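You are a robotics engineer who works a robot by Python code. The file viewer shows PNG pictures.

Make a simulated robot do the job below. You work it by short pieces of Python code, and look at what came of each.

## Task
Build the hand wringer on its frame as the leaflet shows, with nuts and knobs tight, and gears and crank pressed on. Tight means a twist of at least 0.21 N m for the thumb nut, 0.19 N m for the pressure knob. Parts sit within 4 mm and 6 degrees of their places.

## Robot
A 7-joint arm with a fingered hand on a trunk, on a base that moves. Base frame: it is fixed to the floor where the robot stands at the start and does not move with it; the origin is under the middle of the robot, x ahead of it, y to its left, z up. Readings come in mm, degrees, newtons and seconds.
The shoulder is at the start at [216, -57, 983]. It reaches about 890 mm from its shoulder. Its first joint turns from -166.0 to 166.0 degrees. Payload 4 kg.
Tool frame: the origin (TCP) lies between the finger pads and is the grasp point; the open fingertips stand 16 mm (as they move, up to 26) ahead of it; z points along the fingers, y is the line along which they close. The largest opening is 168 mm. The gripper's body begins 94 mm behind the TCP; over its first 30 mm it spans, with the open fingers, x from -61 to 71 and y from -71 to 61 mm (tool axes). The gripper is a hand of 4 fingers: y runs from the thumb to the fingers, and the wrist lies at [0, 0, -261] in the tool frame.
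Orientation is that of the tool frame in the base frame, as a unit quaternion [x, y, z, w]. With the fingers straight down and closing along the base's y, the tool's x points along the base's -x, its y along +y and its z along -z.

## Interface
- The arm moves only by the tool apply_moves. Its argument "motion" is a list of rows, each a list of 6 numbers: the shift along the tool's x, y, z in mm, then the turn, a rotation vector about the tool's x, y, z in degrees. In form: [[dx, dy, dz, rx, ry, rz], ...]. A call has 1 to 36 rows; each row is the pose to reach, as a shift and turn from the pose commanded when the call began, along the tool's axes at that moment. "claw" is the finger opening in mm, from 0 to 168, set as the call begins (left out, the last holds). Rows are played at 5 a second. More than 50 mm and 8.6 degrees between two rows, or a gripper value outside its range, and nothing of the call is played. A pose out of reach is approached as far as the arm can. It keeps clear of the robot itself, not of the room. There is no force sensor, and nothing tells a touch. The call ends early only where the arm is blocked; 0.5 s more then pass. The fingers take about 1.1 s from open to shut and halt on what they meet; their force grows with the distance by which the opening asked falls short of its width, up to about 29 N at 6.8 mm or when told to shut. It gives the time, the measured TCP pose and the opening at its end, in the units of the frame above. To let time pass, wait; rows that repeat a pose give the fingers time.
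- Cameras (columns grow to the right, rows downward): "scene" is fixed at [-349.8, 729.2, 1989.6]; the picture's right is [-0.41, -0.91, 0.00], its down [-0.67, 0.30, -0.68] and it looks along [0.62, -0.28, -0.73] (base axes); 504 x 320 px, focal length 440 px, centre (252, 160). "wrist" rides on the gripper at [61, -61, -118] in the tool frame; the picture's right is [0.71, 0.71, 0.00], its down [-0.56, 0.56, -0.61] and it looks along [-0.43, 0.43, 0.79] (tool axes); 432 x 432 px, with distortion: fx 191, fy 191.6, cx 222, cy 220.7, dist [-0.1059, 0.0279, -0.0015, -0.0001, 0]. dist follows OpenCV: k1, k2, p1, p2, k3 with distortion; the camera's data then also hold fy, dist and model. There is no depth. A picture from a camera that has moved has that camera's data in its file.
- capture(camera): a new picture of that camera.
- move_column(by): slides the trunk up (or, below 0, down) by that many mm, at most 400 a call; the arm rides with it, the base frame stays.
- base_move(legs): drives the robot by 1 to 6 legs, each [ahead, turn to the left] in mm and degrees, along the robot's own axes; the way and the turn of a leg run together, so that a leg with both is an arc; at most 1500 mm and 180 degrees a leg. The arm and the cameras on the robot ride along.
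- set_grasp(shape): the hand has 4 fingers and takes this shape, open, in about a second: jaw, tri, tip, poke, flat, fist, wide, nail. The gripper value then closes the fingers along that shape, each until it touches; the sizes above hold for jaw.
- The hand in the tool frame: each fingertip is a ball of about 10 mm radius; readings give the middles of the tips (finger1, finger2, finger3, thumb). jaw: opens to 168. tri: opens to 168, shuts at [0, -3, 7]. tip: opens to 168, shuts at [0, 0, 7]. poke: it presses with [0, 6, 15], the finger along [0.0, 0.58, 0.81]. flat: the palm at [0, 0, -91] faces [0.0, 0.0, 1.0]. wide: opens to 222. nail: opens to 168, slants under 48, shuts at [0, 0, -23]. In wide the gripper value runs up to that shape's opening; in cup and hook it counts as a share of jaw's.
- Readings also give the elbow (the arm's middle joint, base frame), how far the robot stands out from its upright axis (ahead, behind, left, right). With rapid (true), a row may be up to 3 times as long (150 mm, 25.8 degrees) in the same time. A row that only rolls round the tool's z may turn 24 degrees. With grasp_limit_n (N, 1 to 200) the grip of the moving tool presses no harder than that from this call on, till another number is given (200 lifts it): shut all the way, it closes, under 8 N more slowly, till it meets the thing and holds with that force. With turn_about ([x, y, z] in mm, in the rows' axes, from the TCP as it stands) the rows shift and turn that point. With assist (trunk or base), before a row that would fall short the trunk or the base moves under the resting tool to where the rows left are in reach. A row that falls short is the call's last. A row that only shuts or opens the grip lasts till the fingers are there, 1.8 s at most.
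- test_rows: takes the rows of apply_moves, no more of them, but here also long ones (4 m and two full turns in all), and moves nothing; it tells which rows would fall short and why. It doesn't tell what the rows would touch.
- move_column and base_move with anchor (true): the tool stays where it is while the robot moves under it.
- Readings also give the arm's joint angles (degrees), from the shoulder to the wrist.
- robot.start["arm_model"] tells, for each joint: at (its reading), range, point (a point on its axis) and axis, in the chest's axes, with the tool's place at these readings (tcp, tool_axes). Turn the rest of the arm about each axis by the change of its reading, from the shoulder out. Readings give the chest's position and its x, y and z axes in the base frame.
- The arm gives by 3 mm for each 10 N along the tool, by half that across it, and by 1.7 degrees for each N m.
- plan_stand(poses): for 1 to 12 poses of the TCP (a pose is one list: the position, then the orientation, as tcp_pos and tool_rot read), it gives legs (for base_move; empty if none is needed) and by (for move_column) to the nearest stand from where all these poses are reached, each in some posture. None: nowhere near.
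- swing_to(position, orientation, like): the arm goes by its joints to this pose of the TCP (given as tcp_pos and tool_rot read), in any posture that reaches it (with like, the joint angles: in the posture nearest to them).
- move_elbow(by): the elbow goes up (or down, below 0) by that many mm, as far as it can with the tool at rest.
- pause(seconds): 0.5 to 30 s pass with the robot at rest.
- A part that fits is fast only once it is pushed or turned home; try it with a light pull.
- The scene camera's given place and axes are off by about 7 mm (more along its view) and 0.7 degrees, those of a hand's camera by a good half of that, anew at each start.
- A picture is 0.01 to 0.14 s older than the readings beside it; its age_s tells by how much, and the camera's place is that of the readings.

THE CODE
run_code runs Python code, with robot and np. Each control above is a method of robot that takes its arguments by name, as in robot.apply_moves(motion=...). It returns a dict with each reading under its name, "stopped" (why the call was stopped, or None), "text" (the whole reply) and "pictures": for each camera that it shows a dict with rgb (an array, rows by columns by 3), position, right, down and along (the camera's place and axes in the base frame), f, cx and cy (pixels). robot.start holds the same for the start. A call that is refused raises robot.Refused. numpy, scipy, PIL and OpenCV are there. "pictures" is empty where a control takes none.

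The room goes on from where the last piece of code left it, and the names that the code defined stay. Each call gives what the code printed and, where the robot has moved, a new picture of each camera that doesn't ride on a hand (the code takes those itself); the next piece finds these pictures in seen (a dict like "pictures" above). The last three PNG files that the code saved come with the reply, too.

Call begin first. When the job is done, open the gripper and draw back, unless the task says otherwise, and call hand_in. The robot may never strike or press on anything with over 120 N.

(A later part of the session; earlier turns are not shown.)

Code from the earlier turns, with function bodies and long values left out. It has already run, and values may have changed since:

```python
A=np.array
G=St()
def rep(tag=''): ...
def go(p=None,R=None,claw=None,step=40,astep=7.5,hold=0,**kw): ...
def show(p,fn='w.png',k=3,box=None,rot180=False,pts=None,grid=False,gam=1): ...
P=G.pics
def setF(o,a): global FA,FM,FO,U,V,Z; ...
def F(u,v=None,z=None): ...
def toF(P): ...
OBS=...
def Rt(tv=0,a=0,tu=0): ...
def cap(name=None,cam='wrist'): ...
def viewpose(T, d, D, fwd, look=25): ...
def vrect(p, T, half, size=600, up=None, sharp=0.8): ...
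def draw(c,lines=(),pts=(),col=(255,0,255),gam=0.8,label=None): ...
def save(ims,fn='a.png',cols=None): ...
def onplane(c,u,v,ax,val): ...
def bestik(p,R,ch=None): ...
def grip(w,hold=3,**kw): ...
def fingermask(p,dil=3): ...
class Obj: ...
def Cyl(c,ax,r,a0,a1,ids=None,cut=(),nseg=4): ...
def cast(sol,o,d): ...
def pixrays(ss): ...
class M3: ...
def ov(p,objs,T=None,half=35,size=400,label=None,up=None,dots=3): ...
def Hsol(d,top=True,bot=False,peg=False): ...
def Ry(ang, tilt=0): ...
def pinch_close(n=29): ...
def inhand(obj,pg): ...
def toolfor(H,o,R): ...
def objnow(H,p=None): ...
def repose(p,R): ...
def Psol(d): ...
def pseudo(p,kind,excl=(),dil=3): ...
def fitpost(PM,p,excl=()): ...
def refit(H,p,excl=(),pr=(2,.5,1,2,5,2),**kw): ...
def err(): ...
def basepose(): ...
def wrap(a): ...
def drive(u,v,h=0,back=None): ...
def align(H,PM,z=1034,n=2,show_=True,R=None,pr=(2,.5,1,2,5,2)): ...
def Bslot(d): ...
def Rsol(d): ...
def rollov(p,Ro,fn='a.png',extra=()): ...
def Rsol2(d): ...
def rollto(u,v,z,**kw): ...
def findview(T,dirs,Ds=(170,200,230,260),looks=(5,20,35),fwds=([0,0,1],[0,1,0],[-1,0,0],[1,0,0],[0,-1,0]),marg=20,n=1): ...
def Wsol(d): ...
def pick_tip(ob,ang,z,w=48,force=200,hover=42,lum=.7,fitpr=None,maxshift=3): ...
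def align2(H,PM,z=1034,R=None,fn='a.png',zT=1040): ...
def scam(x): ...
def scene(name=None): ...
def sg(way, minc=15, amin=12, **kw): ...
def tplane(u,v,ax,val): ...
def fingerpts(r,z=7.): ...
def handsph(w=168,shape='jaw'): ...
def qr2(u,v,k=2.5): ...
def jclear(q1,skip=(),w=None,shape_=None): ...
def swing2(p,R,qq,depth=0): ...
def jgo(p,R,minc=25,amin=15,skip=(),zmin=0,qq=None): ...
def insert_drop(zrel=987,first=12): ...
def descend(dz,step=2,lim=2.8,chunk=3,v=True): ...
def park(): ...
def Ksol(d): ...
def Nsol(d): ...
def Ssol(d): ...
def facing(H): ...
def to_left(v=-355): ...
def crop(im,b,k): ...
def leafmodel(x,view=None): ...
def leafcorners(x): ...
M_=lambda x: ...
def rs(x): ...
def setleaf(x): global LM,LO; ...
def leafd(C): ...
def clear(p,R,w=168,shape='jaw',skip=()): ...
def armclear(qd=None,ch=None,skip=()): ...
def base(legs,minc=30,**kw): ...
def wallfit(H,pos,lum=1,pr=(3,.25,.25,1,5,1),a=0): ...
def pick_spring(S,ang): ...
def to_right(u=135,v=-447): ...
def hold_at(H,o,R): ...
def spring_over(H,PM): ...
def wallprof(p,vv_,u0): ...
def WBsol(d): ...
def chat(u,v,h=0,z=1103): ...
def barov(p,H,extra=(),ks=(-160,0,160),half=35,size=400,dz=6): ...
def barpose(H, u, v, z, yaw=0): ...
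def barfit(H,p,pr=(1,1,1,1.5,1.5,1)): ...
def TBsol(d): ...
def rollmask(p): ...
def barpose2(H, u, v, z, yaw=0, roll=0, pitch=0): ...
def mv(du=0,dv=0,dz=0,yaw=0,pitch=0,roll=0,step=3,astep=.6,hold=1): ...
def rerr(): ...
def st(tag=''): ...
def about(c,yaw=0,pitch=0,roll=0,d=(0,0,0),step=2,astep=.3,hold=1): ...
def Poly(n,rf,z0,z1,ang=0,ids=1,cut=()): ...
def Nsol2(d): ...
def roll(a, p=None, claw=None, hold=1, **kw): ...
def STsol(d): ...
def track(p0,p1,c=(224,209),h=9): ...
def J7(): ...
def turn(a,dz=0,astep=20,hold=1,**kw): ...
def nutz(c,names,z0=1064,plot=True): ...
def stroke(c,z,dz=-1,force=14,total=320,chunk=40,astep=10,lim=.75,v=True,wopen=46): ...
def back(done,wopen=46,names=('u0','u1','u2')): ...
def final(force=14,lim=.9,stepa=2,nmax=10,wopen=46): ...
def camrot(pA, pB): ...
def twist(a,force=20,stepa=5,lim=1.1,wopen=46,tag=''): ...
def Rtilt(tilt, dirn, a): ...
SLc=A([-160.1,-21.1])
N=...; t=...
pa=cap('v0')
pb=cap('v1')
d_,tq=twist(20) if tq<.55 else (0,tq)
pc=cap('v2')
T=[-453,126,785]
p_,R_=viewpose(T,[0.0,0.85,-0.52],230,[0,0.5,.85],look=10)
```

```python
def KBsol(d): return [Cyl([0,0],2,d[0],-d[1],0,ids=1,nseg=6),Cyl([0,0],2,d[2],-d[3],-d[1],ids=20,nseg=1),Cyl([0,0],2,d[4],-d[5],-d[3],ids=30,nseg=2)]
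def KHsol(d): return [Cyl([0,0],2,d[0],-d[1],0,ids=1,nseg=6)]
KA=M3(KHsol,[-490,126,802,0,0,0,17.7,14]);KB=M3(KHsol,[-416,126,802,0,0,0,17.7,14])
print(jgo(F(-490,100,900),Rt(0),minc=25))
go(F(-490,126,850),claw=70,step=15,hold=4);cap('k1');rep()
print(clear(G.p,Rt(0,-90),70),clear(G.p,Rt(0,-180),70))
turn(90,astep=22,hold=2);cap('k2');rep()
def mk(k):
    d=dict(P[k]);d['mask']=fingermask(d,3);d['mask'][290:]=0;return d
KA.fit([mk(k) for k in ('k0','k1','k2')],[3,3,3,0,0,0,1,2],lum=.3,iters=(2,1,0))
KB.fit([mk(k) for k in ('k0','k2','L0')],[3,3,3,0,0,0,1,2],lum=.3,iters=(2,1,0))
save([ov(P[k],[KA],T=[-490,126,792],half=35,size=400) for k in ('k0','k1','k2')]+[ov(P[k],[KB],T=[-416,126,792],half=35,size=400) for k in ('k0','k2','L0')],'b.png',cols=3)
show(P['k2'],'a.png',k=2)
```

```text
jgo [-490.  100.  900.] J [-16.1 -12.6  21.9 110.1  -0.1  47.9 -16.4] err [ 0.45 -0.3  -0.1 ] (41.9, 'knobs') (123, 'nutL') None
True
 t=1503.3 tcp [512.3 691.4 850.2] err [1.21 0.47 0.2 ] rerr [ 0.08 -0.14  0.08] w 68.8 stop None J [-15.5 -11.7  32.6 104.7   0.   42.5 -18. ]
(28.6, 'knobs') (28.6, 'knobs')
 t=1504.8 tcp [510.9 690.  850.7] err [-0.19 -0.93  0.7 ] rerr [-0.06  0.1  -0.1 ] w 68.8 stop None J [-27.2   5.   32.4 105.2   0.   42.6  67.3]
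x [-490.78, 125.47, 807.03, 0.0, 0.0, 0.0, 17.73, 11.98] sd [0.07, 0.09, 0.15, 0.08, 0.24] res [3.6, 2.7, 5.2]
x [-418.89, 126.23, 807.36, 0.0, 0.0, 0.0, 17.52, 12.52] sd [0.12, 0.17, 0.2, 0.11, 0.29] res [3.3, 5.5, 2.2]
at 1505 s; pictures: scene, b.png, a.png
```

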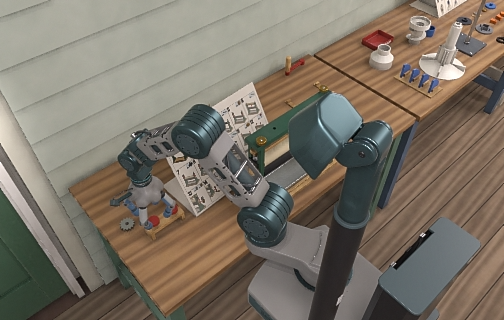

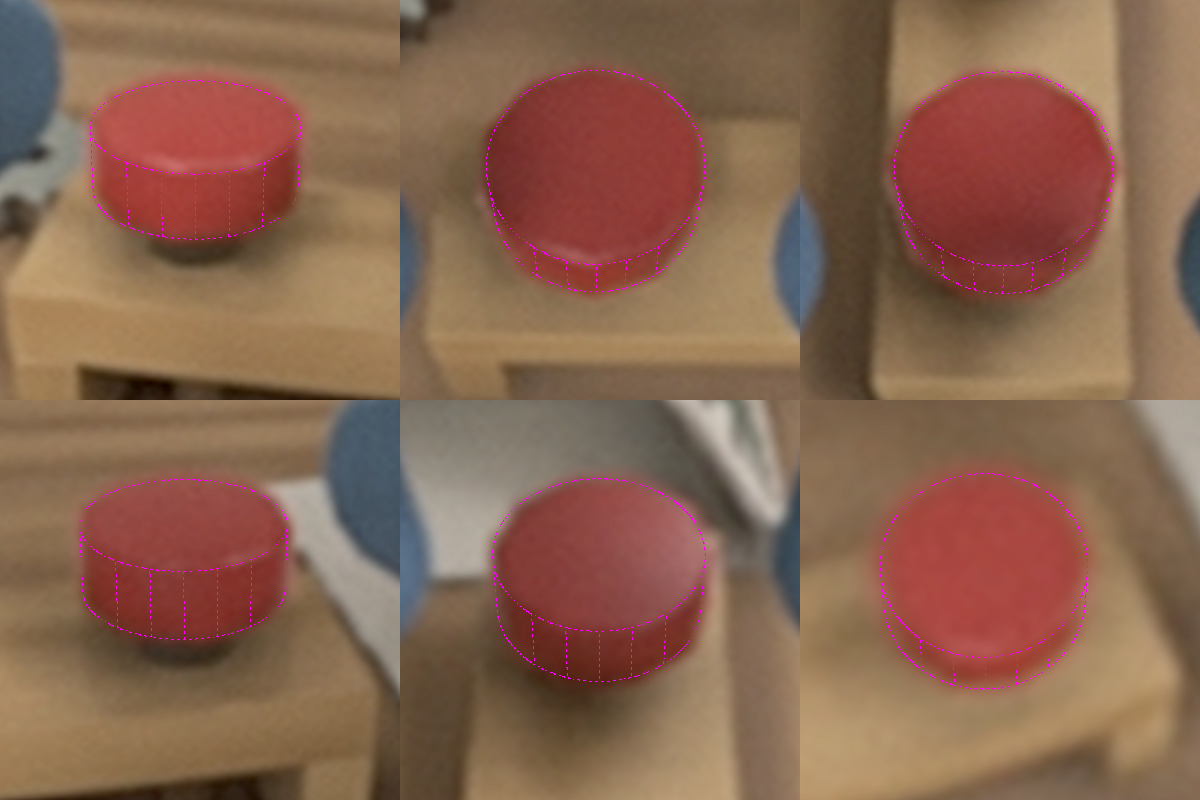

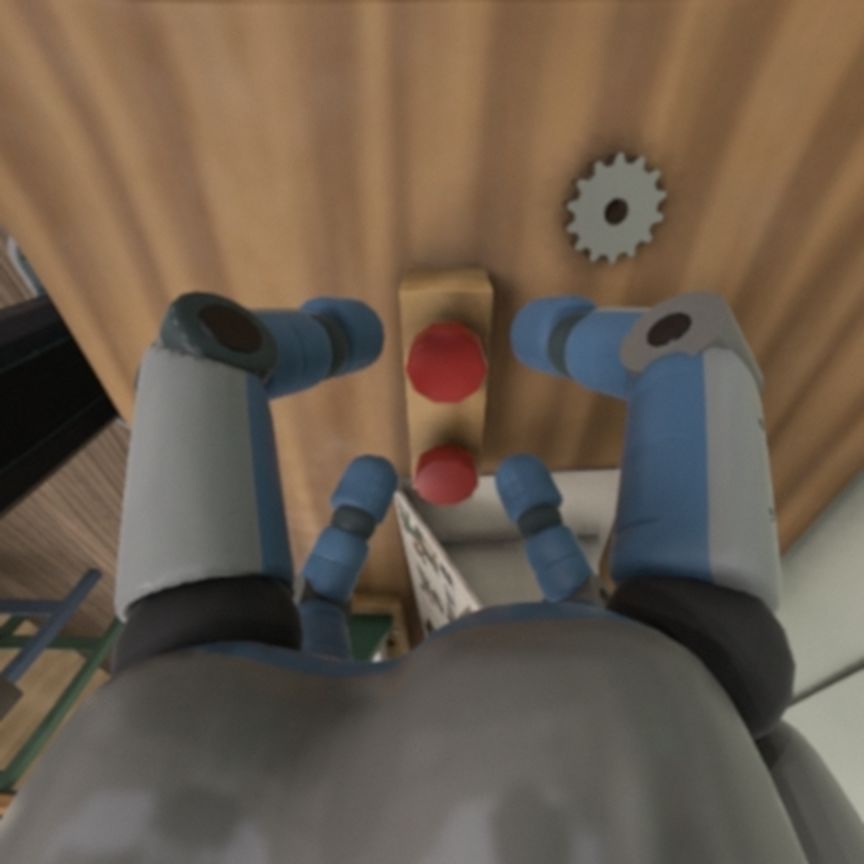

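```python
c=vrect(P['k0'],[-453,126,785],75,900)
print('tip',onplane(c,243,652,1,123),onplane(c,640,648,1,123),'collar',onplane(c,220,482,1,117),onplane(c,172,460,1,125.5),onplane(c,268,462,1,125.5),'shaft',onplane(c,218,620,1,125.5),onplane(c,268,620,1,125.5))
R=Rt(0,-90);u,v=KA.x[:2]
go(F(u,v,825),R,claw=52,step=10,hold=2);go(F(u,v,807.7),step=5,hold=2);st()
p=cap('k3');K2_=M3(KHsol,KA.x.copy());K2_.fit([mk('k3')],[2,2,0,0,0,0,0,0],lum=.3,iters=(1,0));print('cmd-rel',K2_.x[:2]-toF(p['est'][0])[:2])
show(p,'a.png',k=2)
```

```text
tip [-490.24  123.    744.05] [-418.71  123.    744.93] collar [-490.03  117.    784.38] [-499.34  125.5   783.27] [-483.34  125.5   782.87] shaft [-494.63  125.5   749.38] [-485.64  125.5   749.37]
 cmd [-490.78  125.47  807.7 ] err [ 0.67 -0.26 -0.1 ] rerr [-0.11 -0.03  0.16] w 51.3
x [-490.42, 125.75, 807.03, 0.0, 0.0, 0.0, 17.73, 11.98] sd [0.13, 0.1] res [4.3]
cmd-rel [0.02 0.41]
at 1507 s; pictures: scene, a.png
```

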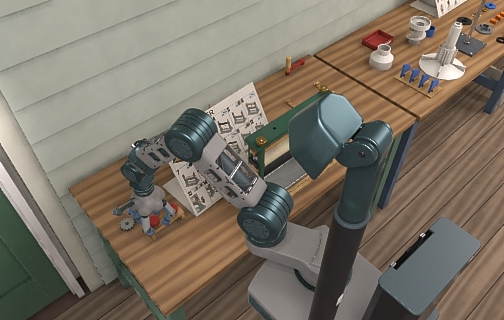

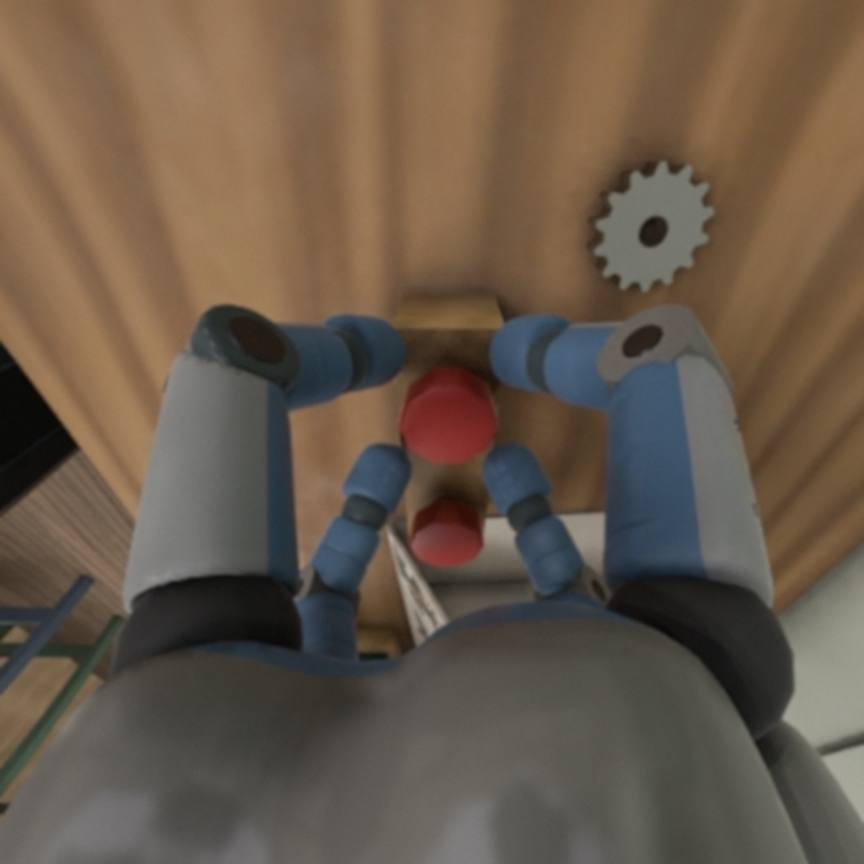

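```python
go(F(u+.1,v+.3,807.7),step=2)
grip(0,hold=5,grasp_limit_n=16);st();print(G.last['fingertips']);pg=cap('kg')
go(G.p+Z*10,step=3,hold=1);st();p1=cap('k4')
go(G.p+Z*38,step=5,hold=1);st();go(G.p+Z*25,step=10,hold=2);p2=cap('k5');st()
HK=M3(KHsol,[0,0,.6,0,0,0,17.73,12.2],np.diag([1.,-1,-1]),'T')
for k in ('kg','k5'):
    Hx=M3(KHsol,HK.x.copy(),HK.R0,'T');Hx.fit([mk(k)],[1.5,1.5,.7,3,3,0,0,0],lum=.3,iters=(1,0,0))
HK=Hx
save([ov(q,[HK],T=toF(HK.pose(q)[0])-[0,0,15],half=45,size=400) for q in (pg,p1,p2)],'b.png');show(p2,'a.png',k=2)
```

```text
cmd [-490.68  125.77  807.7 ] err [-0.47  0.81  0.4 ] rerr [-0.11 -0.03  0.16] w 32.9
[[24.1, 0.3, 6.6], [-0.1, 24.9, 5.9], [-24.8, -0.7, 5.8], [-0.3, -24.5, 5.9]]
 cmd [-490.68  125.77  817.7 ] err [ 0.03 -0.29 -0.3 ] rerr [-0.11 -0.03  0.16] w 32.9
 cmd [-490.68  125.77  855.7 ] err [-0.14  0.18  1.3 ] rerr [-0.11 -0.03  0.16] w 32.9
 cmd [-490.68  125.77  880.7 ] err [1.88 0.29 0.4 ] rerr [-0.11 -0.03  0.16] w 32.9
x [-1.43, 0.81, 0.48, 2.99, 4.48, 0.0, 17.73, 12.2] sd [0.34, 0.29, 0.56, 1.23, 1.26] res [3.7]
x [-0.82, 0.44, 0.57, 3.8, 5.13, 0.0, 17.73, 12.2] sd [0.34, 0.32, 0.63, 1.36, 1.42] res [4.4]
at 1514 s; pictures: scene, b.png, a.png
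```

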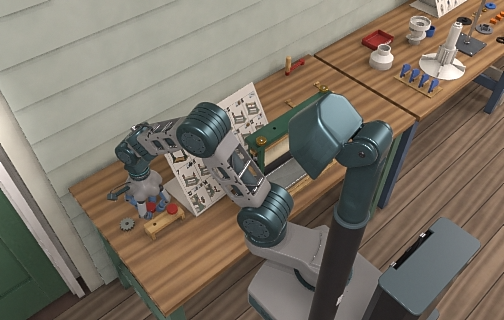

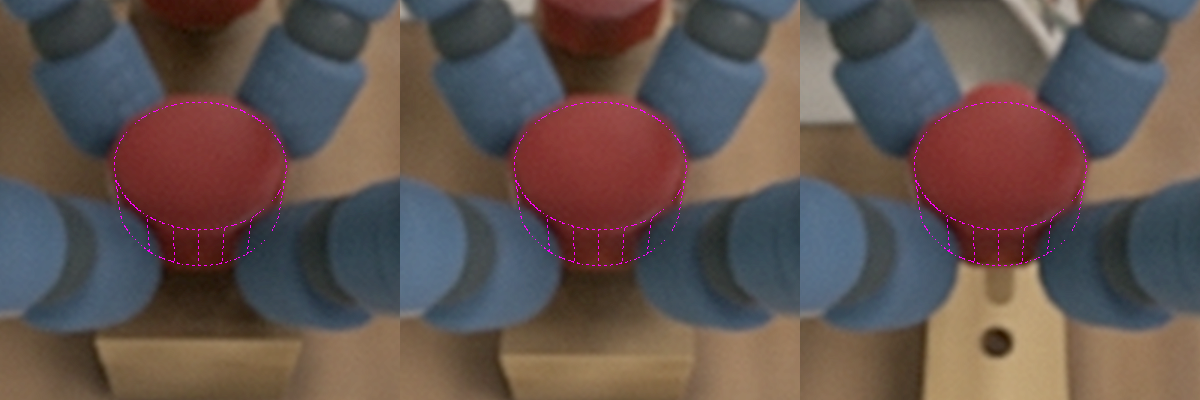

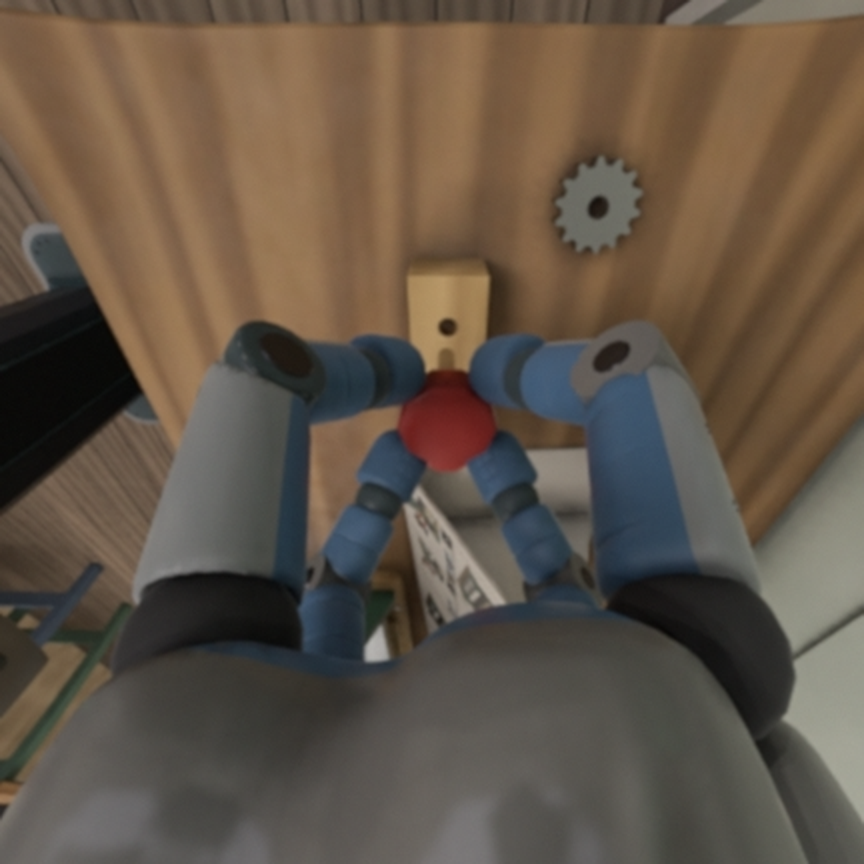

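```python
HK=M3(KBsol,[-.3,0,.6,0,0,0,17.73,12.2,8,23.7,4.2,62.5],np.diag([1.,-1,-1]),'T')
print(sg([(F(-500,100,960),R)],minc=15,amin=15,step=25))
print(jgo(F(-440,20,1150),Rt(0,-45),minc=25))
print(bestik(F(84.8,0,1125),Rt(0)))
print(jgo(F(-160,-40,1165),Rt(0),minc=25,zmin=1140))
print(jgo(F(84.8,0,1150),Rt(0),minc=25,zmin=1140))
go(F(84.8,0,1128),step=8,hold=2);rep()
def HOsol(d): return [Cyl([0,0],2,d[0],-.01,0,ids=1,nseg=1)]
HO=M3(HOsol,[84.8,0,1047.5,0,0,0,4.8])
cap('s0');turn(90,astep=22,hold=2);cap('s1');rep();turn(-90,astep=22,hold=2);cap('s2');turn(-90,astep=22,hold=2);cap('s3');rep()
save([ov(P[k],[HO,HK],T=[84.8,0,1058],half=25,size=500,up=[0,0,1]) for k in ('s0','s1','s2','s3')],'b.png',cols=2)
```

```text
True
jgo [-440.   20. 1150.] J [-22.1  -2.5 -10.6  97.5   2.2  92.8  22.5] err [-0.68 -0.94 -0.2 ] (103.8, 'leaf') (179, 'nutL') None
True
(array([ 42.74,  -0.01,   7.08,  83.36,  -1.08,  89.55, -86.65]), np.float64(0.000544664939777439))
jgo [-160.  -40. 1165.] J [ 18.3  -2.3 -26.7 107.9   1.2  98.6 -62.4] err [-0.18  1.65 -1.2 ] (81.4, 'studL') (123, 'nutL') None
True
jgo [  84.8   -0.  1150. ] J [ 41.8   0.8   7.7  77.6   2.1  94.8 -89.8] err [ 0.73 -0.45  1.  ] (77.8, 'nutR') (123, 'nutL') None
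True
 t=1522.6 tcp [ 560.2  103.9 1128. ] err [-1.11 -0.73  0.  ] rerr [0.   0.   0.08] w 33.1 stop None J [ 41.7   0.4   6.8  83.1   4.2  90.  -91.3]
 t=1524.6 tcp [ 562.   103.2 1127.1] err [ 0.69 -1.43 -0.9 ] rerr [-0.04 -0.16  0.  ] w 33.1 stop None J [ 37.8   2.4   7.9  81.8  22.5  90.1 -17.8]
 t=1528.5 tcp [ 560.5  104.8 1128.7] err [-0.81  0.17  0.7 ] rerr [-0.31  0.08 -0.25] w 33.0 stop None J [  47.8   -3.     8.2   81.3  -23.4   90.5 -156.1]
at 1528 s; pictures: scene, b.png
```

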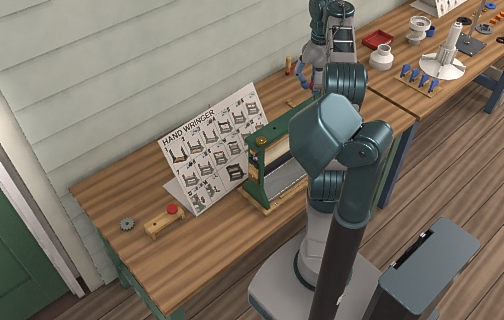

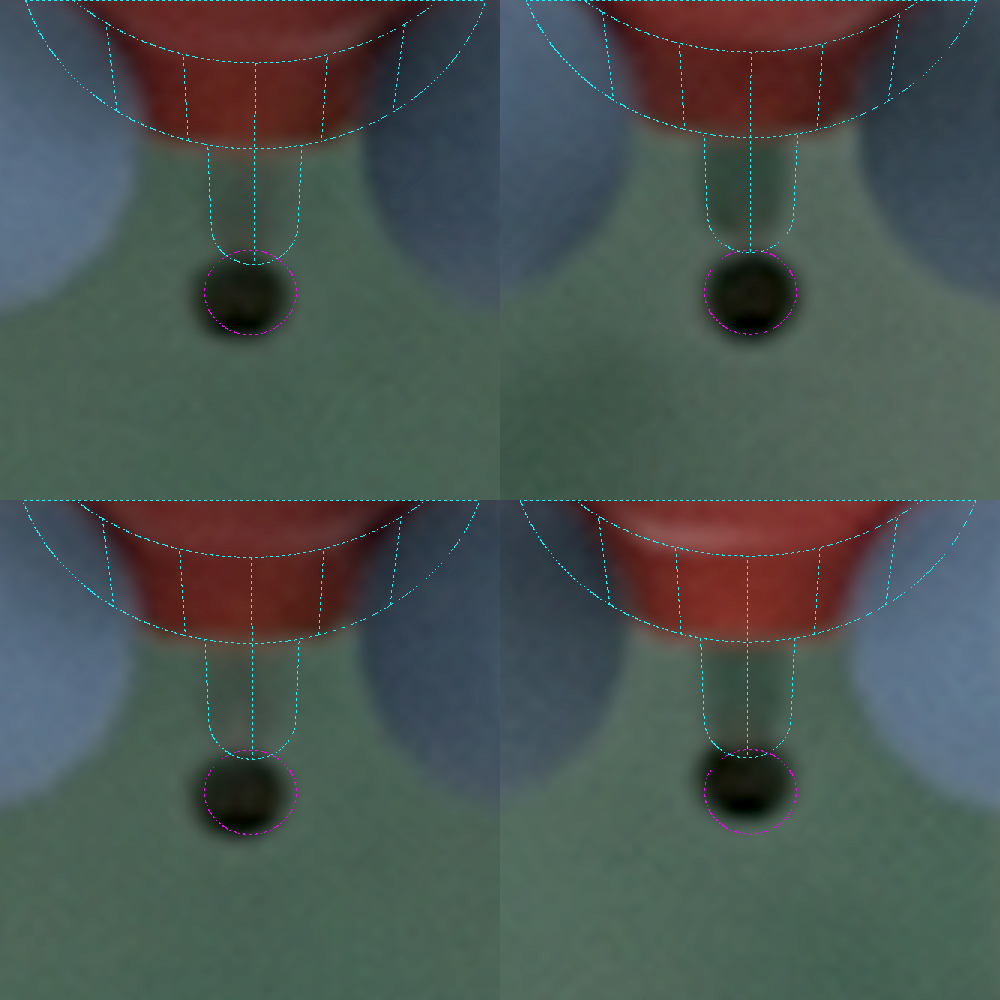

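```python
KRc=A([83.6,-.2])
turn(-8,hold=1);go(F(*KRc,1116),step=4,hold=2);p0=cap('s4');ims=[ov(p0,[HO,HK],T=[84,0,1060],half=30,size=400,up=[0,0,1])]
for z in (1113,1111,1109,1107,1105,1102,1098,1094,1090,1086,1083,1081,1079,1077.5,1076,1074.5,1073,1071.5):
    go(F(*KRc,z),step=2.5,hold=1);p=cap('s6');t=track(p0,p,c=(224,188),h=8);print(z,err(),rerr(),t)
    if err()[2]>2.6 or abs(t[0][1])>1.2: break
ims.append(ov(p,[HO,HK],T=[84,0,z-12],half=30,size=400,up=[0,0,1]))
save(ims,'b.png');show(p,'a.png',k=2)
```

```text
1113 [0.44 0.01 0.8 ] [ 0.22  0.07 -0.05] (array([0., 0.]), 0.99)
1111 [ 0.29 -0.47  0.4 ] [ 0.22  0.07 -0.05] (array([-0.17,  0.  ]), 0.99)
1109 [-0.14 -0.86  1.5 ] [ 0.22  0.07 -0.05] (array([0., 0.]), 0.98)
1107 [ 0.44 -1.35  1.  ] [ 0.22  0.07 -0.05] (array([0., 0.]), 0.94)
1105 [-0.16  0.09  0.3 ] [ 0.22  0.07 -0.05] (array([0.17, 0.17]), 0.88)
1102 [ 0.51 -1.79 -0.1 ] [ 0.22  0.07 -0.05] (array([0.  , 0.17]), 0.81)
1098 [0.6  0.17 0.2 ] [0.22 0.07 0.04] (array([1., 0.]), 0.6)
1094 [ 0.09  0.22 -0.6 ] [ 0.22  0.07 -0.05] (array([ 2.5, -8. ]), 0.48)
at 1540 s; pictures: scene, b.png, a.png
```

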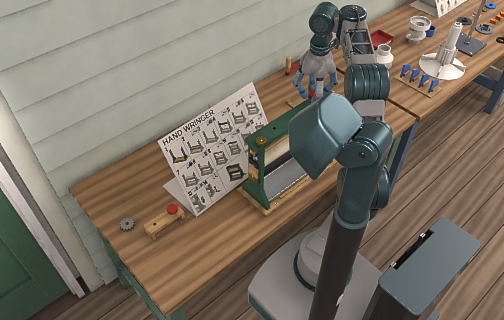

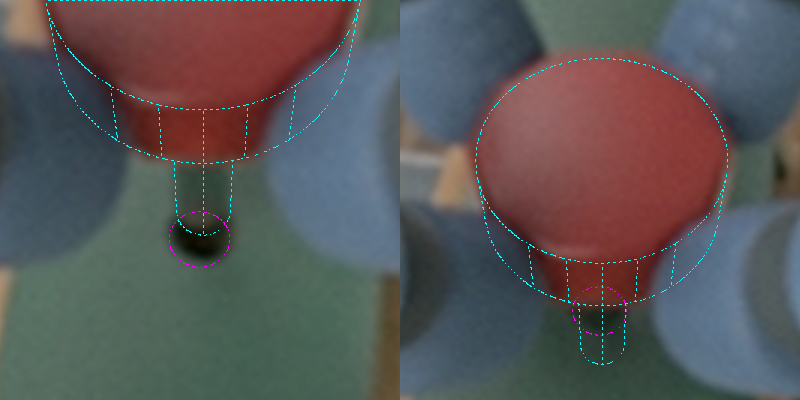

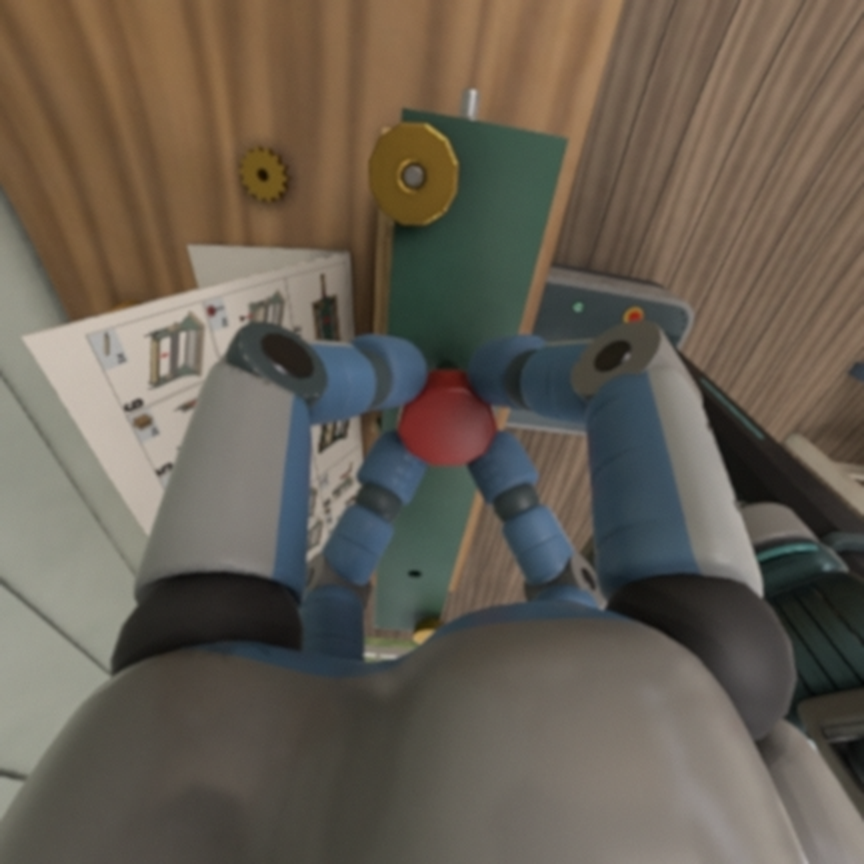

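```python
def redc(p):
    f=p['rgb'][175:245,190:260].astype(np.float32);w=np.clip(((f[...,0]-f[...,1])/(f.sum(2)+20)-.06)/.08,0,1);w*=((f[...,1]-f[...,2])/(f.sum(2)+20)<.05)
    yy,xx=np.mgrid[:70,:70];return A([(w*xx).sum()/w.sum()+190,(w*yy).sum()/w.sum()+175]).round(2)
r0=redc(p0);print(r0,redc(p))
for z in (1090,1086,1083,1081,1079,1077.5,1076,1074.5,1073,1071.5,1070):
    go(F(*KRc,z),step=2.5,hold=1);p=cap('s6');t=redc(p)-r0;print(z,err(),rerr(),t)
    if err()[2]>2.3 or abs(t[1])>1.5: break
save([ov(p,[HO,HK],T=[84,0,z-12],half=30,size=500,up=[0,0,1])],'b.png')
```

```text
[223.37 210.25] [223.21 210.14]
1090 [ 0.14  0.73 -0.1 ] [0.22 0.07 0.04] [-0.14 -0.02]
1086 [ 1.47  0.63 -1.6 ] [ 0.22  0.07 -0.05] [-0.19  0.05]
1083 [0.7  1.18 0.2 ] [ 0.22  0.07 -0.05] [-0.2   0.01]
1081 [-0.18 -0.32 -0.3 ] [0.22 0.07 0.04] [-0.22 -0.13]
1079 [ 1.38  0.66 -0.2 ] [ 0.22  0.07 -0.05] [-0.22 -0.19]
1077.5 [0.02 0.66 0.4 ] [0.22 0.07 0.04] [-0.27 -0.29]
1076 [-0.01  0.57  1.8 ] [ 0.22  0.07 -0.05] [-0.37 -0.27]
1074.5 [-0.04  0.47  3.1 ] [ 0.36 -0.   -0.05] [-0.34 -0.23]
at 1548 s; pictures: scene, b.png
```

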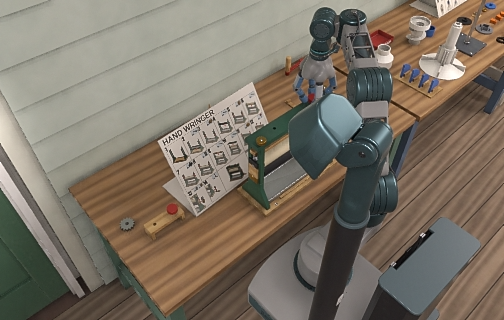

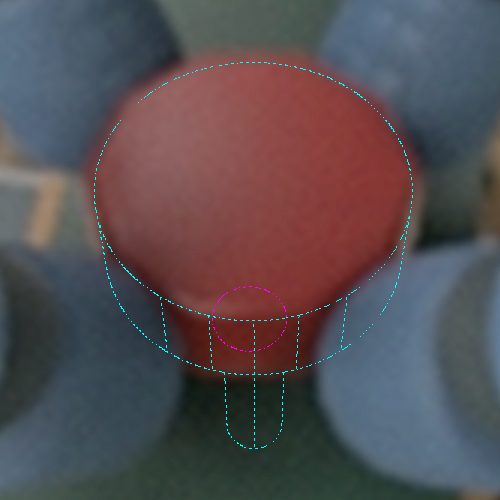

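```python
def knobz(c,names,z0=1076,plot=True):
    N=M3(KHsol,[c[0],c[1],z0,0,0,0,17.73,12.2])
    N.fit([mk(k) for k in names],[.7,.7,4,0,0,0,0,0],lum=.3,iters=(1.2,0),verbose=False);print('knob',N.x[:3],np.round(N.res,1))
    if plot: save([ov(P[k],[N],T=[c[0],c[1],N.x[2]-6],half=30,size=400,up=[0,0,1]) for k in names],'b.png')
    return N
go(F(*KRc,1076),step=2,hold=1);done=0
for i in range(9):
    if J7()+40>170: break
    turn(40,-.12,astep=10);done+=40;st('J7 %.0f'%J7())
    if rerr()[2]>.8: break
go(G.p+Z*1,step=2);back(done,wopen=54);N=knobz(KRc,['u0','u1','u2']);rep()
```

```text
J7 -82 cmd [  83.6    -0.2  1075.88] err [0.02 0.35 1.72] rerr [ 0.24  0.22 -0.24] w 33.0
J7 -55 cmd [  83.6    -0.2  1075.76] err [ 0.59 -0.87  1.94] rerr [-0.02  0.26 -0.02] w 33.0
J7 -28 cmd [  83.6    -0.2  1075.64] err [ 0.24 -0.98  1.86] rerr [ 0.4   0.1  -0.31] w 33.0
J7 -7 cmd [  83.6    -0.2  1075.52] err [-0.45  0.18  1.58] rerr [ 0.15 -0.05  0.06] w 33.0
J7 29 cmd [  83.6   -0.2 1075.4] err [-0.52  0.62  1.5 ] rerr [-0.1  -0.13 -0.1 ] w 33.0
J7 52 cmd [  83.6    -0.2  1075.28] err [ 1.18 -0.32  0.72] rerr [ 0.02  0.11 -0.05] w 33.5
J7 75 cmd [  83.6    -0.2  1075.16] err [ 1.46 -0.1   0.64] rerr [-0.1   0.06  0.08] w 33.5
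J7 97 cmd [  83.6    -0.2  1075.04] err [ 1.71 -0.28  0.56] rerr [ 0.14 -0.18 -0.22] w 33.5
J7 130 cmd [  83.6    -0.2  1074.92] err [0.5  0.2  1.28] rerr [ 0.    0.   -0.05] w 33.7
knob [  83.73    0.14 1075.98] [6.2 4.9 6.2]
 t=1570.0 tcp [ 560.1  107.  1076.6] err [-0.66  1.28  0.68] rerr [0.03 0.16 0.11] w 55.8 stop None J [  87.3  -51.7   32.9   57.3  -68.3   90.  -110.5]
at 1570 s; pictures: scene, b.png
```

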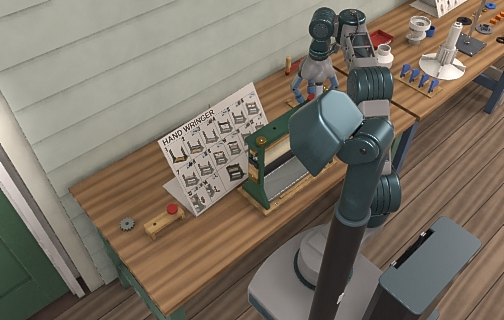

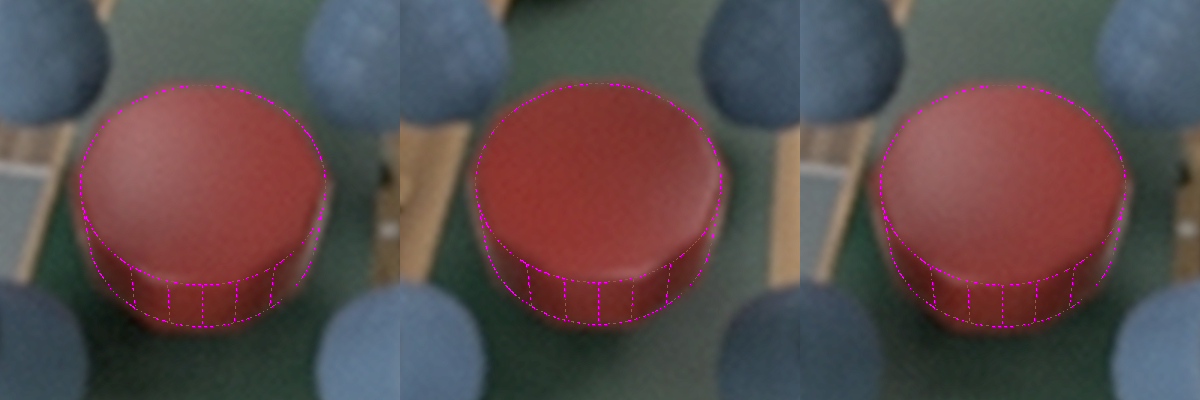

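```python
print(armclear());turn(40,astep=20);print(armclear(),A(G.last['joint angles']))
for k in range(7):
    z=N.x[2]+.7
    t,d_=stroke(KRc,z,dz=-1.0,force=16,lim=.55)
    if t: break
    back(d_,wopen=54);N=knobz(KRc,['u0','u1','u2']);print(armclear())
rep();print(t,d_)
if t:
    pA=cap('twA');grip(54,hold=5);pB=cap('twB');print(camrot(pA,pB))
```

```text
(222, 'nutR')
(222, 'nutR') [ 93.4 -60.   33.2  56.9 -54.5  89.8 -81.7]
w 34.2 34.8 [[40.0, -0.8, -0.02], [80.0, -0.6, -0.21], [120.0, -1.7, -0.02], [160.0, -1.7, 0.15], [200.0, -0.8, 0.07], [240.0, -0.8, -0.06], [280.0, -0.8, 0.01], [320.0, -0.2, -0.05]]
knob [  83.46   -0.26 1073.93] [5.7 7.4 4.4]
(221, 'nutR')
w 32.9 33.1 [[40.0, -1.1, -0.02], [80.0, 0.4, -0.16], [120.0, 0.3, -0.1], [160.0, -1.1, -0.21], [200.0, -1.1, 0.07], [240.0, 1.1, -0.06], [280.0, 0.9, -0.15], [320.0, -0.1, -0.05]]
knob [  83.64   -0.2  1072.64] [6.4 7.4 5. ]
(220, 'nutR')
w 33.6 33.2 [[40.0, 1.1, 0.1], [80.0, 1.1, -0.06], [120.0, 1.0, -0.1], [160.0, 0.7, -0.05], [200.0, 0.7, 0.07], [240.0, 0.7, -0.06], [280.0, 0.7, 0.1], [320.0, 0.9, -0.05]]
knob [  83.8    -0.4  1072.01] [6.4 7.3 4.4]
(218, 'nutR')
w 34.9 35.4 [[40.0, 0.5, -0.24], [80.0, 0.2, -0.16], [120.0, 0.4, 0.47], [160.0, 1.5, 0.92]]
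 t=1636.7 tcp [ 561.8  105.7 1073.7] err [ 1.04 -0.02  1.49] rerr [ 0.1  -0.21  0.92] w 35.4 stop None J [ 91.6 -65.8  24.3  66.6  -2.3  88.9  32.6]
True 160
[ 0.06 -0.06  0.78]
at 1639 s; pictures: scene, b.png
```

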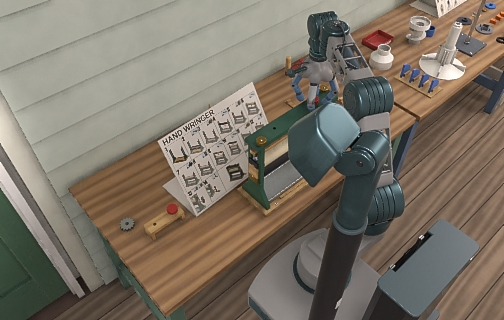

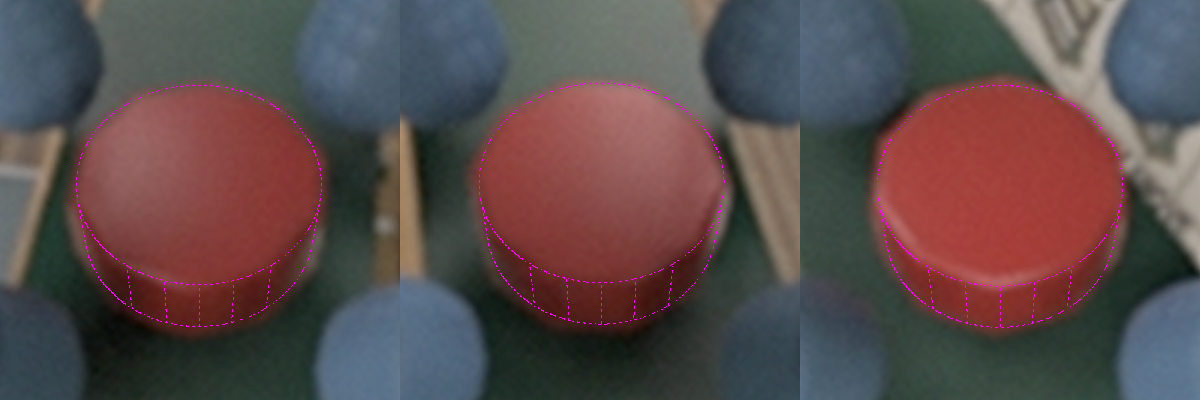

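```python
d_,tq=twist(10,force=16,stepa=2.5,lim=.9,wopen=54)
go(G.p+Z*55,step=12,hold=1)
OBS['knobR']=([65,-19,1046],[103,19,1073])
for tilt,dirn in ((0,180),(3,200),(3,230),(5,200)):
  for a in (-120,-90,-60,-45,-30,0,30):
    Rr=Rtilt(tilt,dirn,a);print(tilt,dirn,a,[clear(F(*KB.x[:2],z),Rr,52,'jaw',skip=('table','knobs'))[0] for z in (807,830,860,880,920)])
```

```text
w 31.3 turned 5.0 lag [0.76, 1.15] spring-back [-0.14 -0.04  1.08] torque 0.63
0 180 -120 [-13.2, -7.9, 2.9, 11.6, 30.8]
0 180 -90 [-3.9, -7.8, -11.1, -2.0, 17.9]
0 180 -60 [-0.9, 6.9, 17.6, 16.3, 20.1]
0 180 -45 [-8.5, -1.6, 10.9, 20.1, 34.7]
0 180 -30 [-13.2, -7.9, 2.9, 11.6, 30.8]
0 180 0 [-3.9, -7.8, -11.1, -2.0, 17.9]
0 180 30 [-0.9, 6.9, 17.6, 16.3, 20.1]
3 200 -120 [-13.9, -6.0, 4.0, 12.9, 31.7]
3 200 -90 [-2.5, -6.4, -8.0, 0.7, 20.2]
3 200 -60 [-0.1, 7.9, 19.5, 18.6, 22.9]
3 200 -45 [-6.8, -0.6, 12.1, 20.6, 37.2]
3 200 -30 [-13.9, -6.0, 4.0, 12.9, 31.7]
3 200 0 [-2.5, -6.4, -8.0, 0.7, 20.2]
3 200 30 [-0.1, 7.9, 19.5, 18.6, 22.9]
3 230 -120 [-13.5, -6.0, 3.9, 12.8, 31.5]
3 230 -90 [-4.0, -7.7, -7.6, 1.5, 20.3]
3 230 -60 [-0.4, 7.6, 18.5, 17.9, 23.1]
3 230 -45 [-6.9, -0.8, 11.9, 20.3, 37.1]
3 230 -30 [-13.5, -6.0, 3.9, 12.8, 31.5]
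3 230 0 [-4.0, -7.7, -7.6, 1.5, 20.3]
3 230 30 [-0.4, 7.6, 18.5, 17.9, 23.1]
5 200 -120 [-12.6, -4.7, 4.9, 13.7, 32.2]
5 200 -90 [-1.4, -6.2, -5.8, 2.5, 21.0]
5 200 -60 [0.4, 8.7, 19.9, 20.2, 24.8]
5 200 -45 [-5.5, 0.1, 12.9, 21.0, 38.2]
5 200 -30 [-12.6, -4.7, 4.9, 13.7, 32.2]
5 200 0 [-1.4, -6.2, -5.8, 2.5, 21.0]
5 200 30 [0.4, 8.7, 19.9, 20.2, 24.8]
at 1646 s; pictures: scene
```

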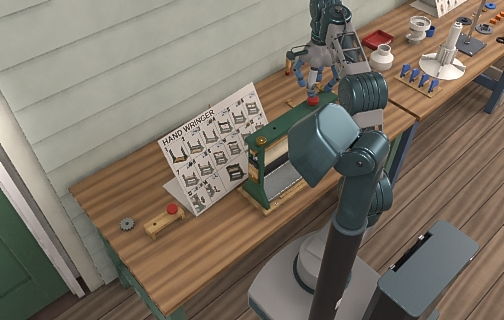

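```python
for w in (52,44):
  for a in range(-85,-58,3):
    Rr=Rt(0,a);print(w,a,[clear(F(*KB.x[:2],z),Rr,w,'jaw',skip=('table','knobs'))[0] for z in (807,820,835,850,865,880,900,920,950)])
cs=[toF(LO+LM@A(x)) for x in ([0,0,0],[430,0,0],[430,304,0],[0,304,0])]
L=[np.linspace(cs[i],cs[(i+1)%4],20) for i in range(4)]
save([draw(vrect(P[k],[-370,130,820],100,500,up=[0,0,1]),lines=L) for k in ('k0','k1','k2','k5')],'b.png',cols=2)
```

```text
52 -85 [-0.5, -2.6, -4.2, -7.6, -7.8, -3.7, 5.3, 15.0, 29.7]
52 -82 [1.8, 0.3, -1.9, -4.6, -5.3, -3.2, 4.5, 13.7, 28.2]
52 -79 [4.3, 3.3, 0.6, -1.4, -2.7, -1.8, 4.4, 13.0, 27.1]
52 -76 [6.9, 6.0, 3.4, 1.9, 0.1, 0.4, 5.0, 12.8, 26.3]
52 -73 [6.7, 8.4, 6.3, 5.1, 3.0, 3.0, 6.3, 13.1, 25.9]
52 -70 [4.7, 9.4, 9.2, 8.4, 6.1, 5.9, 8.1, 14.0, 26.0]
52 -67 [2.9, 7.4, 12.3, 11.2, 9.3, 8.9, 10.4, 15.3, 26.5]
52 -64 [1.2, 5.5, 11.7, 14.0, 12.6, 12.0, 13.0, 17.2, 27.4]
52 -61 [-0.4, 3.6, 9.7, 16.0, 15.9, 15.2, 15.8, 19.3, 28.6]
44 -85 [0.3, -1.9, -2.9, -6.0, -5.8, -1.6, 7.1, 16.6, 31.2]
44 -82 [2.5, 0.9, -0.6, -3.3, -3.6, -1.1, 6.5, 15.5, 29.9]
44 -79 [4.9, 3.8, 1.7, -0.4, -1.1, 0.2, 6.5, 14.9, 28.8]
44 -76 [7.4, 6.6, 4.3, 2.6, 1.6, 2.1, 7.1, 14.8, 28.2]
44 -73 [8.2, 9.1, 7.0, 5.7, 4.3, 4.5, 8.2, 15.1, 27.9]
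44 -70 [6.5, 10.4, 9.9, 8.9, 7.2, 7.2, 9.9, 16.0, 27.9]
44 -67 [5.0, 8.6, 12.8, 12.0, 10.2, 10.0, 12.0, 17.2, 28.4]
44 -64 [3.6, 7.0, 12.4, 14.8, 13.3, 13.0, 14.4, 18.9, 29.3]
44 -61 [2.4, 5.4, 10.7, 16.9, 16.4, 16.1, 17.1, 20.9, 30.5]
at 1646 s; pictures: b.png
```

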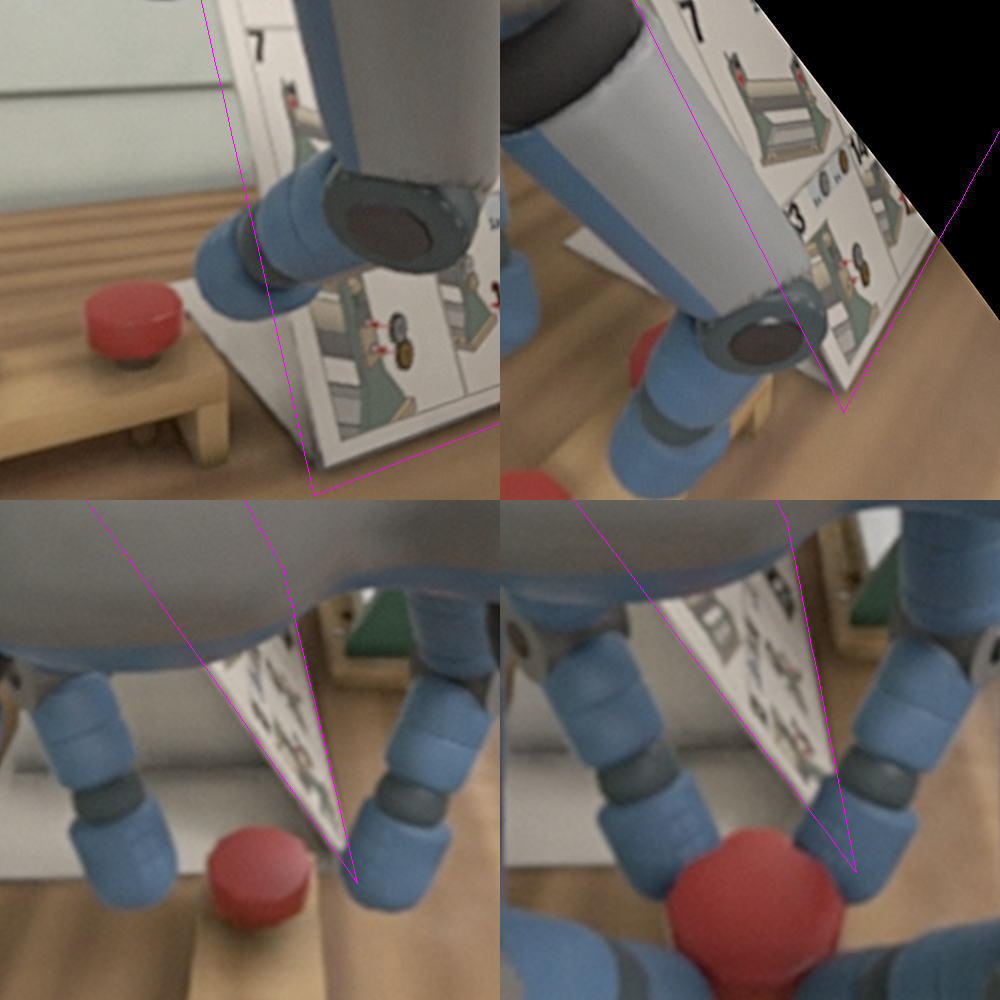

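```python
print(jgo(F(-160,-60,1160),Rt(0),minc=25))
print(jgo(F(-440,20,1100),Rt(0,-45),minc=25))
go(claw=44,hold=3)
print(jgo(F(-490,100,900),Rt(0,-62),minc=25))
u,v=KB.x[:2]
print(sg([(F(-460,v,850),Rt(0,-62)),(F(u,v,838),Rt(0,-64))],minc=9,amin=12,step=10,hold=2));rep()
p=cap('k6');K2_=M3(KHsol,KB.x.copy());K2_.x[2]=807.1;K2_.x[6:]=[17.73,12.2];K2_.fit([mk('k6')],[3,3,0,0,0,0,0,0],lum=.3,iters=(1.5,0));print('rel',K2_.x[:2]-toF(p['est'][0])[:2])
show(p,'a.png',k=2)
```

```text
jgo [-160.  -60. 1160.] J [ 19.3  -2.2 -29.8 107.4  -0.2 102.3 -61.9] err [-0.81  0.07  0.6 ] (41.3, 'knobR') (123, 'nutL') None
True
jgo [-440.   20. 1100.] J [-23.7   0.6 -10.9 104.3  -0.6  86.8  23.8] err [-1.39  0.12  0.5 ] (67.0, 'nutL') (122, 'nutL') None
True
jgo [-490.  100.  900.] J [-34.2  13.5  20.2 108.6   0.   51.4  37.7] err [-0.73  0.27 -0.7 ] (78.5, 'knobs') (171, 'table') None
True
True
 t=1656.8 tcp [532.4 622.5 838.3] err [-0.01 -0.59  0.3 ] rerr [-0.08  0.24  0.28] w 42.7 stop None J [-27.5  15.7  28.2 111.1  -0.1  40.8  30.8]
x [-418.58, 126.04, 807.1, 0.0, 0.0, 0.0, 17.73, 12.2] sd [0.15, 0.2] res [5.4]
rel [ 0.03 -0.1 ]
at 1657 s; pictures: scene, a.png
```

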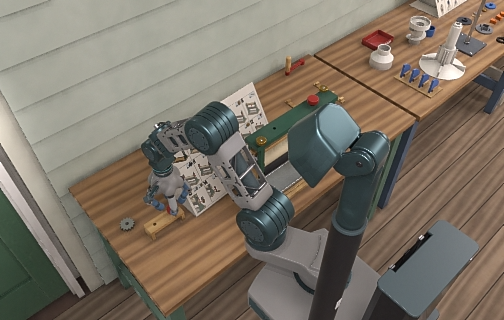

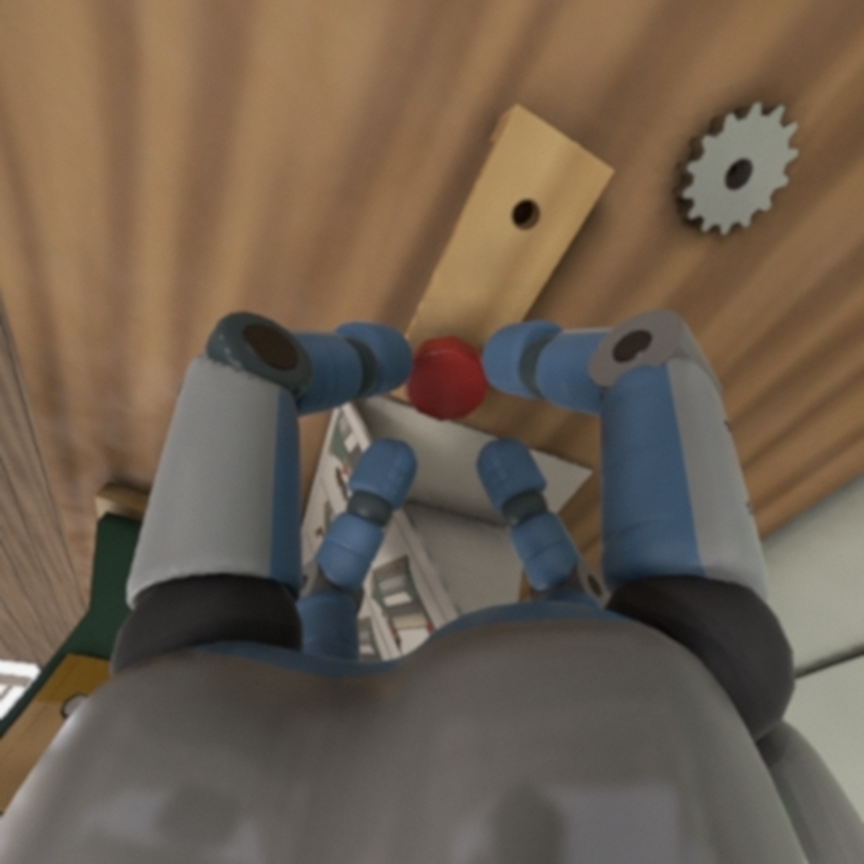

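```python
u,v=-418.8,126.1
go(F(u,v,822),Rt(0,-69),step=5,claw=46,hold=1);go(F(u,v,807.7),Rt(0,-74),step=4,hold=2);st();p=cap('k7')
K2_.fit([mk('k7')],[2,2,0,0,0,0,0,0],lum=.3,iters=(1,0));d=K2_.x[:2]-toF(p['est'][0])[:2];print('rel',d)
assert np.linalg.norm(d)<1.6
grip(0,hold=5,grasp_limit_n=16);st();print(G.last['fingertips']);pg=cap('kg')
go(F(u,v,818),Rt(0,-71),step=3,hold=1);st();p1=cap('k4')
go(F(u,v,835),Rt(0,-65),step=5);go(F(u,v,860),Rt(0,-60),step=5,hold=1);st();p2=cap('k5');print(redc(pg),redc(p1),redc(p2),r0)
show(p2,'a.png',k=2);save([ov(q,[HK],T=toF(HK.pose(q)[0])-[0,0,15],half=45,size=400) for q in (pg,p1,p2)],'b.png')
```

```text
cmd [-418.8  126.1  807.7] err [ 0.09  0.38 -0.5 ] rerr [-0.15  0.06 -0.03] w 44.5
x [-418.5, 126.07, 807.1, 0.0, 0.0, 0.0, 17.73, 12.2] sd [0.1, 0.11] res [3.7]
rel [ 0.26 -0.22]
 cmd [-418.8  126.1  807.7] err [ 0.56  0.55 -0.8 ] rerr [-0.3   0.13  0.13] w 31.8
[[25.1, -0.3, 5.9], [0.9, 26.5, 5.9], [-26.2, 0.2, 6.1], [-1.1, -23.8, 6.9]]
 cmd [-418.8  126.1  818. ] err [-0.94 -0.55 -0.1 ] rerr [-0.47 -0.08 -0.18] w 31.6
 cmd [-418.8  126.1  860. ] err [-1.55  0.16 -0.3 ] rerr [ 0.1   0.06 -0.15] w 31.6
[223.35 211.94] [223.45 211.77] [223.48 211.61] [223.37 210.25]
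at 1665 s; pictures: scene, a.png, b.png
```

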